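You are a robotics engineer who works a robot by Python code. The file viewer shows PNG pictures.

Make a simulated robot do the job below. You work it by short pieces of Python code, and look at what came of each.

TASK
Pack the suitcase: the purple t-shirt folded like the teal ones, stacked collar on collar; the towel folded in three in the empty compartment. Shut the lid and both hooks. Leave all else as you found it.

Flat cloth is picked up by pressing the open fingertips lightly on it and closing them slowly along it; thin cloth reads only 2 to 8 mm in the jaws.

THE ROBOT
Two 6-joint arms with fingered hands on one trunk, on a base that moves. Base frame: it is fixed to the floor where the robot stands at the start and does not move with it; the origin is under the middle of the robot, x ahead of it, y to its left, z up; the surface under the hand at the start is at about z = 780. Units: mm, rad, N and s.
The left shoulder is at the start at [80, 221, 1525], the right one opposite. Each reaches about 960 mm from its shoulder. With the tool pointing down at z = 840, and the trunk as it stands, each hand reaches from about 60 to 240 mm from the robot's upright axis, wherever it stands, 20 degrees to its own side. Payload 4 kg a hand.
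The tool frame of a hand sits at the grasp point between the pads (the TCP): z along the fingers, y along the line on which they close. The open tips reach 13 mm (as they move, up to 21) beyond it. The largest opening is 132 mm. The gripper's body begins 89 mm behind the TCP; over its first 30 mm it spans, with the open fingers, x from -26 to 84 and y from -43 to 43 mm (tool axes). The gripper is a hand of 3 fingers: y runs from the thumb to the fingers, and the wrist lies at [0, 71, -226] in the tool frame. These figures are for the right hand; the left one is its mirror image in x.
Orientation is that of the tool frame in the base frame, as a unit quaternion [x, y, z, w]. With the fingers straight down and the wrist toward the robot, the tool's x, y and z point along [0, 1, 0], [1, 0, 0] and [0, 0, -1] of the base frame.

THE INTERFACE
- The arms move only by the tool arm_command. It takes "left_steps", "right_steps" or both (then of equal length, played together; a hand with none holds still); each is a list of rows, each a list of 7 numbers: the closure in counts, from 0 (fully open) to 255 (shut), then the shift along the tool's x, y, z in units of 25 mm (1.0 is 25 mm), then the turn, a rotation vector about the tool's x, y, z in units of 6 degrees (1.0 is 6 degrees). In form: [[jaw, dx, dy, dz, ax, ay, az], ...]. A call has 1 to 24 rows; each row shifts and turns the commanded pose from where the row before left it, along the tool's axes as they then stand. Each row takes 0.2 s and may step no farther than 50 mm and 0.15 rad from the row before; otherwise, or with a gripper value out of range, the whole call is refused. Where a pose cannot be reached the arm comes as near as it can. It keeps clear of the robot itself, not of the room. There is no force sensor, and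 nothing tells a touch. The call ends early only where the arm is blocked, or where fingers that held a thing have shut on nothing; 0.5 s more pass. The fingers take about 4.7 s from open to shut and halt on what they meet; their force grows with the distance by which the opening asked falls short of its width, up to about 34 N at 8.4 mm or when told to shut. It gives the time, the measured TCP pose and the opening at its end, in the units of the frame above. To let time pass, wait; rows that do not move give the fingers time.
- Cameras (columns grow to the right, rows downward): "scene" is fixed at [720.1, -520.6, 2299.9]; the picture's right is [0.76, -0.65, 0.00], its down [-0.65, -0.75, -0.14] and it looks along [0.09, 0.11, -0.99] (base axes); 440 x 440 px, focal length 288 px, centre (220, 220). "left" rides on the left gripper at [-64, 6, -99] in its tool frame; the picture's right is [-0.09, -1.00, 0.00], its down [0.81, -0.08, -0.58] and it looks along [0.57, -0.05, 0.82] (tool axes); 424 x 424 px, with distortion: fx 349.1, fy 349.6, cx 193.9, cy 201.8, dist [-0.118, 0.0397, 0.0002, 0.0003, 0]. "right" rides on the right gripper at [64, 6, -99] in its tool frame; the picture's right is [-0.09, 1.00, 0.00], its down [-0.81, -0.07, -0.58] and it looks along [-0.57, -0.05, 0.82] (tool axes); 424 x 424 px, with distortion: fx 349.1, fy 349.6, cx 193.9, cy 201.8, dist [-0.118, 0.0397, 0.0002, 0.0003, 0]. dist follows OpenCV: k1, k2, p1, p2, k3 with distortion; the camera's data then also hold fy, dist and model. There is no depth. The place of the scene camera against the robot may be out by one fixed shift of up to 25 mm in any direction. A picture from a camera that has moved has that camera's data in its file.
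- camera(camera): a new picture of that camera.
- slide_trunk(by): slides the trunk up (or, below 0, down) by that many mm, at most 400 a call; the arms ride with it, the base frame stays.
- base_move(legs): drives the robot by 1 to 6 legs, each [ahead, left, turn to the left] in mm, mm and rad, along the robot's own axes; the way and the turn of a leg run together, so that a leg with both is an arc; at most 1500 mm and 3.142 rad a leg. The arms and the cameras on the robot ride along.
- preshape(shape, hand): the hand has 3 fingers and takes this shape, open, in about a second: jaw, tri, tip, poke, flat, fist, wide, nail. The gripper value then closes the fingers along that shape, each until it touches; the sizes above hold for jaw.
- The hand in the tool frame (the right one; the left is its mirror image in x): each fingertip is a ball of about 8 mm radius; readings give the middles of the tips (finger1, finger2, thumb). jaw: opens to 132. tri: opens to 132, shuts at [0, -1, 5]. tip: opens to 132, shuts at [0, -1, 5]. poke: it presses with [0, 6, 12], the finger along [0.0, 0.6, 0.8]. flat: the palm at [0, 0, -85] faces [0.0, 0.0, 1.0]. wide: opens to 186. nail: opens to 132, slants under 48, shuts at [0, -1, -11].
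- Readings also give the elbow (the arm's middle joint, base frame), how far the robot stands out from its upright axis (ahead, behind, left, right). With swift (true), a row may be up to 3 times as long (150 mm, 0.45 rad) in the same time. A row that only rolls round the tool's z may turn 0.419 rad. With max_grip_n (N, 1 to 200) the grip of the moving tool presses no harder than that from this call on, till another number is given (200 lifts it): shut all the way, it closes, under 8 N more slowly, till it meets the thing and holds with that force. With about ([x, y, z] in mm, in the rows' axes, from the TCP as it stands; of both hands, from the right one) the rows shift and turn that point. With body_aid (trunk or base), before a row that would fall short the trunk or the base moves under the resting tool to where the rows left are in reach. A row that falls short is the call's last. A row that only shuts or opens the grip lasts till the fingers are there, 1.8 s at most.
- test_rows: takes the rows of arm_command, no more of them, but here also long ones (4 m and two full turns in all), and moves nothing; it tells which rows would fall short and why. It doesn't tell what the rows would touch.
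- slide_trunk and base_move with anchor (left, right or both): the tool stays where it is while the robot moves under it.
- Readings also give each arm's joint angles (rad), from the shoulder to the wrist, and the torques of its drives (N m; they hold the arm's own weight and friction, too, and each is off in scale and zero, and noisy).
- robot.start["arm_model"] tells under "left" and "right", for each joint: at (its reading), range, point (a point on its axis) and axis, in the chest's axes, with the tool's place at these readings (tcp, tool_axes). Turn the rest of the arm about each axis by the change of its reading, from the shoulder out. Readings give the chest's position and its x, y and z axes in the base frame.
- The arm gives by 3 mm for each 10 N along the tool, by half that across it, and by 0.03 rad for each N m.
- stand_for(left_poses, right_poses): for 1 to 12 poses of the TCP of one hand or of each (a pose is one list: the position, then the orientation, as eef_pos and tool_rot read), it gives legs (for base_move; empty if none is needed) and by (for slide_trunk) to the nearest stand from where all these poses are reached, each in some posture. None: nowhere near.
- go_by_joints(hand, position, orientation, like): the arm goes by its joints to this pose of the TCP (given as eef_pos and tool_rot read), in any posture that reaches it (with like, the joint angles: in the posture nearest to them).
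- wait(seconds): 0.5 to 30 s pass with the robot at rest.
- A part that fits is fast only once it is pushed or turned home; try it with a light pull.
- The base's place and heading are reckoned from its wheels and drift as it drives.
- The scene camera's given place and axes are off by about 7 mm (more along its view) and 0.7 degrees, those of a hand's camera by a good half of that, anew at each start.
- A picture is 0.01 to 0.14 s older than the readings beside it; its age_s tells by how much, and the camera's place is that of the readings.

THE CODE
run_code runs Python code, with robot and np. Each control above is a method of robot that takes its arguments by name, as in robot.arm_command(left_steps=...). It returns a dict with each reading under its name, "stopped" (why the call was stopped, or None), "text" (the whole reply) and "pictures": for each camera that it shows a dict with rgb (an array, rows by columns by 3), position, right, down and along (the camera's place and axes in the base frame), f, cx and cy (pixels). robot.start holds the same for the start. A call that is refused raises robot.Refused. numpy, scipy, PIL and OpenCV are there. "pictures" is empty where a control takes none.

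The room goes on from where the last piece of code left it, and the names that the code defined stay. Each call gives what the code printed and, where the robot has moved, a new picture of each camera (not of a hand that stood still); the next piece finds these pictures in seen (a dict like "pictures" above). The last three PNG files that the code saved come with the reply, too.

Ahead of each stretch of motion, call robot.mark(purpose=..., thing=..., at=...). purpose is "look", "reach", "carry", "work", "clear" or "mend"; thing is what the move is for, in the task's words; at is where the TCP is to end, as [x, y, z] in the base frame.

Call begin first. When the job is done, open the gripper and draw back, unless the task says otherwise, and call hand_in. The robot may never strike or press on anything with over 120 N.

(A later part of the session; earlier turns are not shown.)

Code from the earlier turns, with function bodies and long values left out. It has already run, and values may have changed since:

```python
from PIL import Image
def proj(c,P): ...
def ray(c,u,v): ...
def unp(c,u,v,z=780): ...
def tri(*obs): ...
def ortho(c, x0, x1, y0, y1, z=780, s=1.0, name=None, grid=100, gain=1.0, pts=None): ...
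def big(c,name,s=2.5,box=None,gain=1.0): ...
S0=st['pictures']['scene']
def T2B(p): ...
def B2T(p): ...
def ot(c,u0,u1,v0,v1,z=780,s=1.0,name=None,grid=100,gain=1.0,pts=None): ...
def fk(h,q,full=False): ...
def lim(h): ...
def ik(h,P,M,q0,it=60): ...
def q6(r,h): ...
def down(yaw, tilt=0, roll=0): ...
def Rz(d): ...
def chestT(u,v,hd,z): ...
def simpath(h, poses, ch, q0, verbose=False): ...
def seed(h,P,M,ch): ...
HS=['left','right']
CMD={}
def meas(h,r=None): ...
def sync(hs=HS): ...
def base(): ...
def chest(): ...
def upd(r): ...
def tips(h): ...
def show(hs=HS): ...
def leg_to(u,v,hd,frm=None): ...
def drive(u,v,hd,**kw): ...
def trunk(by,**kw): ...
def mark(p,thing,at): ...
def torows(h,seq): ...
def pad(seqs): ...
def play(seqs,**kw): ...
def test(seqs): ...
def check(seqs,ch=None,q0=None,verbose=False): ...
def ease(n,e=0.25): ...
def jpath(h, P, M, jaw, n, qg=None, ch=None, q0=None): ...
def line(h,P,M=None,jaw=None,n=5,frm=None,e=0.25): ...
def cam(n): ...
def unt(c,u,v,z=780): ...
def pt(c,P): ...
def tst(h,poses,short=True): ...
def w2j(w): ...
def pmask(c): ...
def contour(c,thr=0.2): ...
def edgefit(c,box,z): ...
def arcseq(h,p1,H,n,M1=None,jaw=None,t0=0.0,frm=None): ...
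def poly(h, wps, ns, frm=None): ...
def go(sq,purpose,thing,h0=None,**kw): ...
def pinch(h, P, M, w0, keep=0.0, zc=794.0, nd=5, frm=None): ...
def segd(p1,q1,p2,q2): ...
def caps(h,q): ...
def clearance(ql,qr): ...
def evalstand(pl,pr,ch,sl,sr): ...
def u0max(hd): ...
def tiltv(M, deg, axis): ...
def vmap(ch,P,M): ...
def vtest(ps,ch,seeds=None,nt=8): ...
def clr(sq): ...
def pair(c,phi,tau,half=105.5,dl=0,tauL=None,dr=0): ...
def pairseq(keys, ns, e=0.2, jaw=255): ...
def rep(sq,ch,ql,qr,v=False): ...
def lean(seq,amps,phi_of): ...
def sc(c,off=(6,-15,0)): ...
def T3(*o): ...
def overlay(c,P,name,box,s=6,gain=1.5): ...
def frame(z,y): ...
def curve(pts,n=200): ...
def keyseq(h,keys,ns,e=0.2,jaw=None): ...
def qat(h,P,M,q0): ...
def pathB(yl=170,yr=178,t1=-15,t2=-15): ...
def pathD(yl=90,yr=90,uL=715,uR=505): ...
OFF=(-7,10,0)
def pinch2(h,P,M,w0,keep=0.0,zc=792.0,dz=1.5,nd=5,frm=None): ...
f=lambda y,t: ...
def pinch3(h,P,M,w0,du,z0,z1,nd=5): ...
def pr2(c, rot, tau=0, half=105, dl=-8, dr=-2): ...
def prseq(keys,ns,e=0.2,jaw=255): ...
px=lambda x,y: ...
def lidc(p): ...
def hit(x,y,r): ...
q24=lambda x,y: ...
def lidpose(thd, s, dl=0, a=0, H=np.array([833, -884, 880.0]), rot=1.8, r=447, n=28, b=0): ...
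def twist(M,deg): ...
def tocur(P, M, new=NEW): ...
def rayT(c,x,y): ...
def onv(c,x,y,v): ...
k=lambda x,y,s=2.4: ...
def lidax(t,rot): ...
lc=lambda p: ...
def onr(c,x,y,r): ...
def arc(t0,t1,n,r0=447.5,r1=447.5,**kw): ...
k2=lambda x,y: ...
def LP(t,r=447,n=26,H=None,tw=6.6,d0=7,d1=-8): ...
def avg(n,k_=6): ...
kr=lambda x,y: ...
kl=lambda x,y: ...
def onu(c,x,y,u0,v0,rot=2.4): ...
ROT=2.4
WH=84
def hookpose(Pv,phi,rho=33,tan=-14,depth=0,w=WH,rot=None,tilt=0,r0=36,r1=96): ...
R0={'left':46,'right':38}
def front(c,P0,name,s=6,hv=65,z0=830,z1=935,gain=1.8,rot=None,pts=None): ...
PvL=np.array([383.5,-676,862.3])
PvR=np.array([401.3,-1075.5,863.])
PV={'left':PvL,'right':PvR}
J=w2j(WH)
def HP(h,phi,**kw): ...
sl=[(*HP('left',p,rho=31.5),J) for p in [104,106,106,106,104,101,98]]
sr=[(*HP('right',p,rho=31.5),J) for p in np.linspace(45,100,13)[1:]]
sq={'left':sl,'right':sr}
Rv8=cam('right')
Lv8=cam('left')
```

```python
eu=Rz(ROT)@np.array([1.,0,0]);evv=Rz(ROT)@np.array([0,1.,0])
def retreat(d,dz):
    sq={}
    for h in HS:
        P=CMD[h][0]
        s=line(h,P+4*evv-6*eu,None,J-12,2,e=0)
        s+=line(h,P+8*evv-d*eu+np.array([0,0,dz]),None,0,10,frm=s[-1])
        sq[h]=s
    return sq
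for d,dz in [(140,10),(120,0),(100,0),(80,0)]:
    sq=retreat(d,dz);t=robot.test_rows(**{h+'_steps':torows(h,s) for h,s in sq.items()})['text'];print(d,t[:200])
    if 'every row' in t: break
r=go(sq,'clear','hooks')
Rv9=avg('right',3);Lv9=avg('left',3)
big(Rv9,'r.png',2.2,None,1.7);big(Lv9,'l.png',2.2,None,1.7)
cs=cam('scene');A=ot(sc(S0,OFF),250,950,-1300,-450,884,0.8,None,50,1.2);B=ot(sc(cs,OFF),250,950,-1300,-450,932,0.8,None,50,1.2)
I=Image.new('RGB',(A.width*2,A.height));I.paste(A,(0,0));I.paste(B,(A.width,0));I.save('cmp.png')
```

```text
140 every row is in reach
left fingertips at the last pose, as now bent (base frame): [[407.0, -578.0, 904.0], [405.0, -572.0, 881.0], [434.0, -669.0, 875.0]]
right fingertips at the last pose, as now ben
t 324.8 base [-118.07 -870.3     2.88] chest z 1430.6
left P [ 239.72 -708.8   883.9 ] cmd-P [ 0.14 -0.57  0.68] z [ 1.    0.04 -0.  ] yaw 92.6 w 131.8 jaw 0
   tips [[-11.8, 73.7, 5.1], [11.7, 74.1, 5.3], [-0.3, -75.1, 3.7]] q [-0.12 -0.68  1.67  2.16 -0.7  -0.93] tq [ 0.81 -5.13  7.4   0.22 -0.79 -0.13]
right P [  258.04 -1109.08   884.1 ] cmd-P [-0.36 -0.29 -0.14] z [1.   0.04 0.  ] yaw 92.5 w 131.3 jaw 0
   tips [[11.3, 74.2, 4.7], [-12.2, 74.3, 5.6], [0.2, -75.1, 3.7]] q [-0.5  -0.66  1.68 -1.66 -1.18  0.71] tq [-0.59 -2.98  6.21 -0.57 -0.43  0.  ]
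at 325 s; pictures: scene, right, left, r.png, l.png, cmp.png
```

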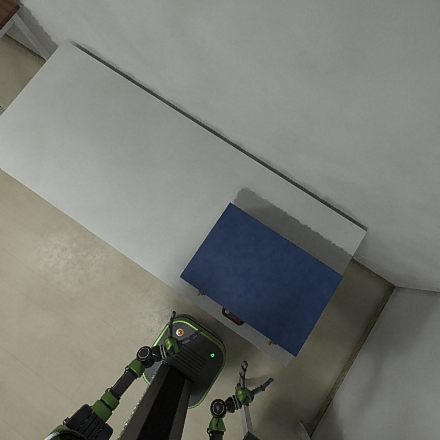

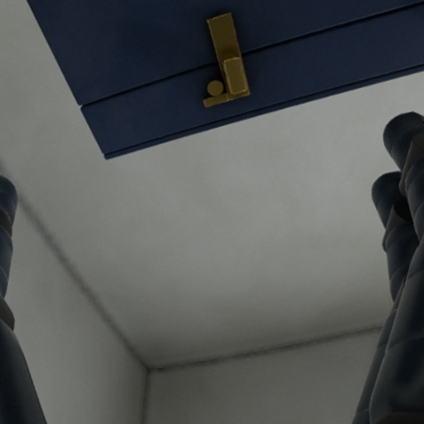

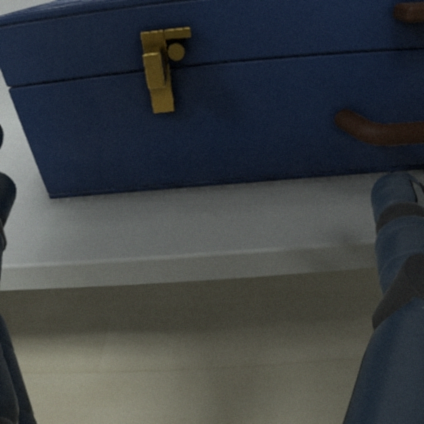

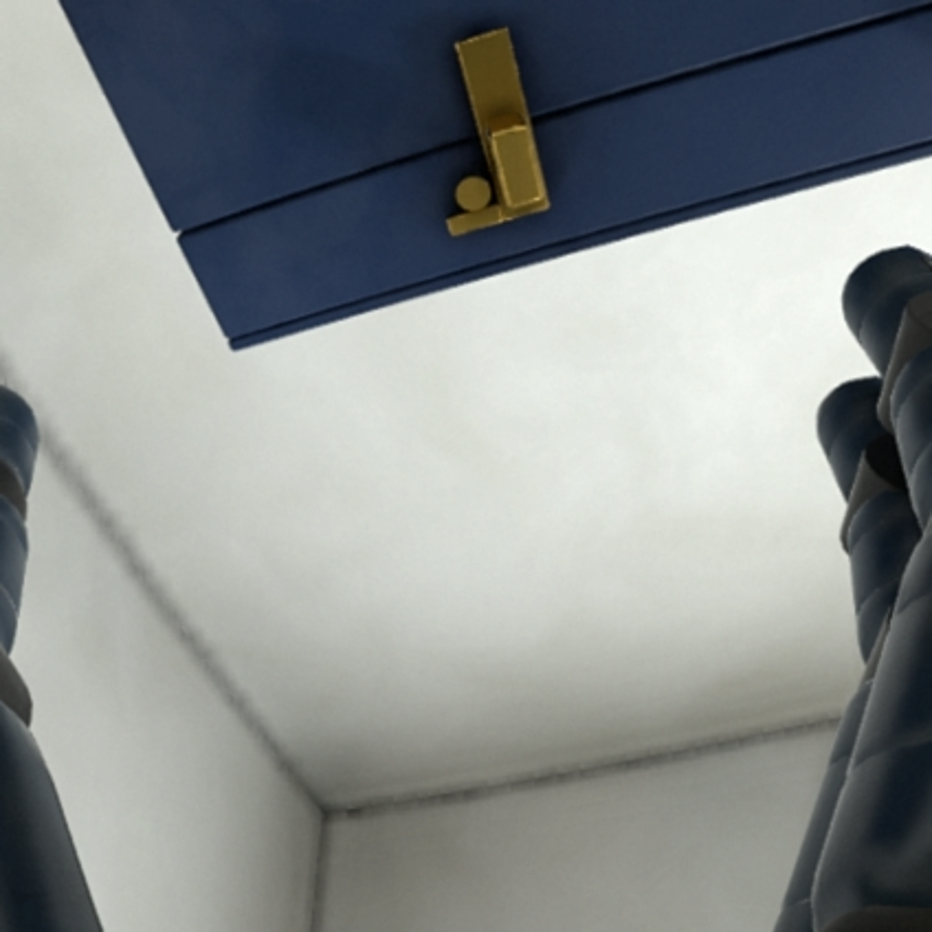

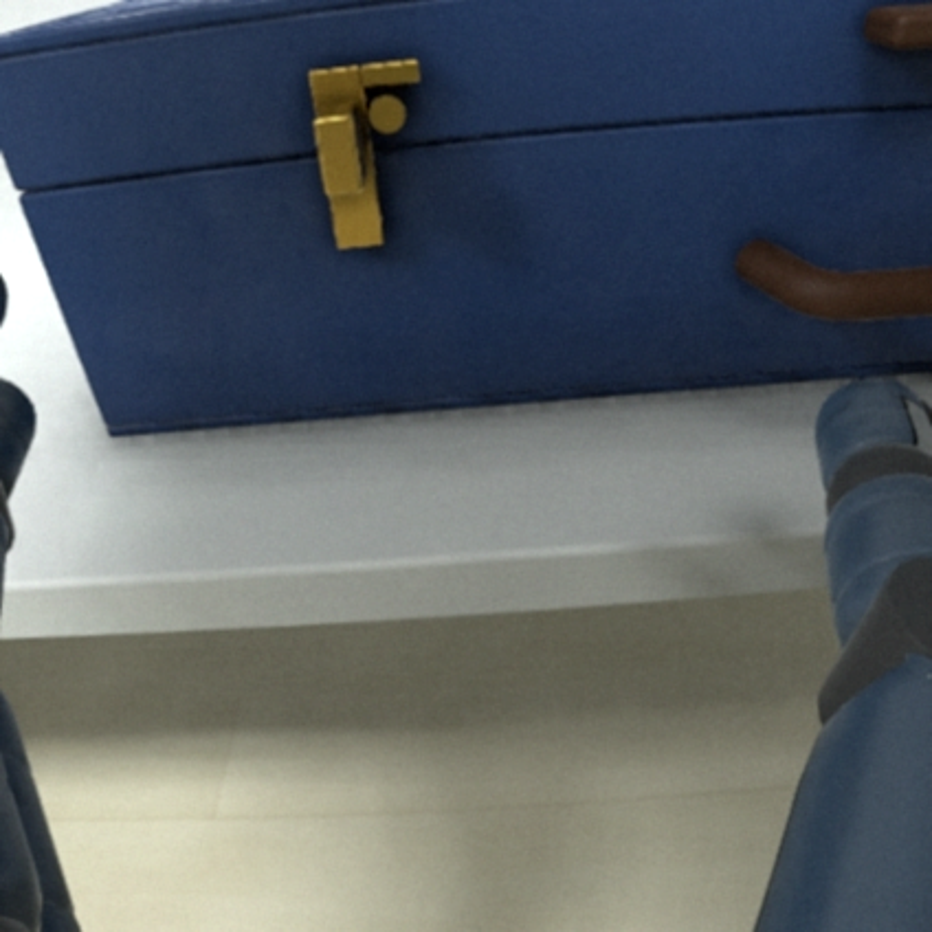

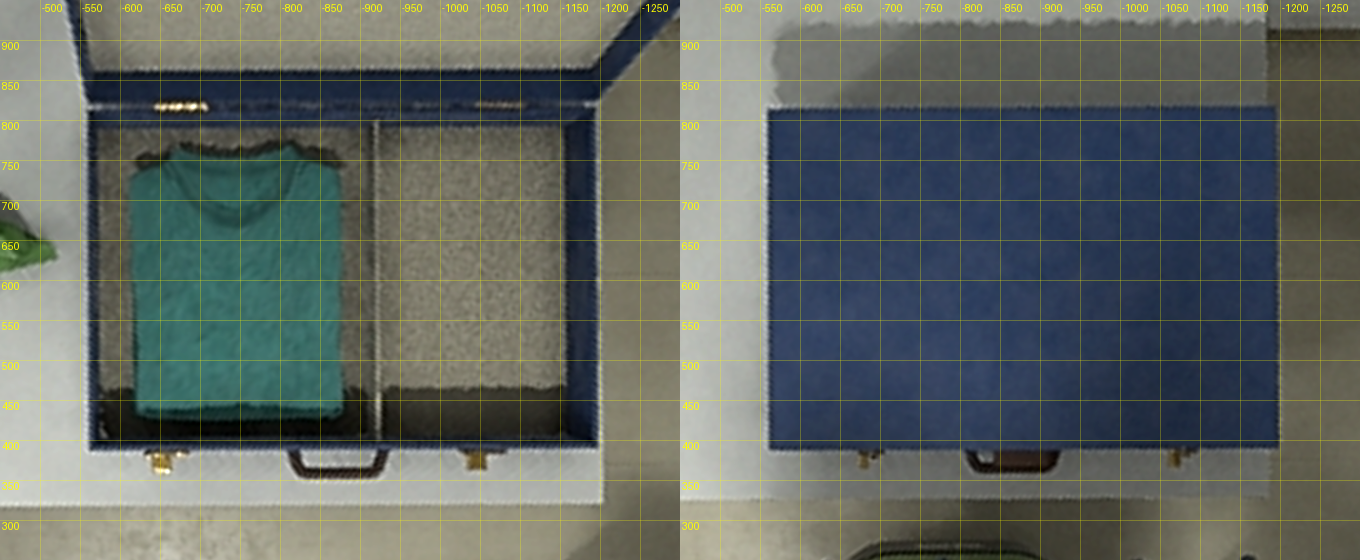

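Request:
hand_in()

```text
Handed in.
```

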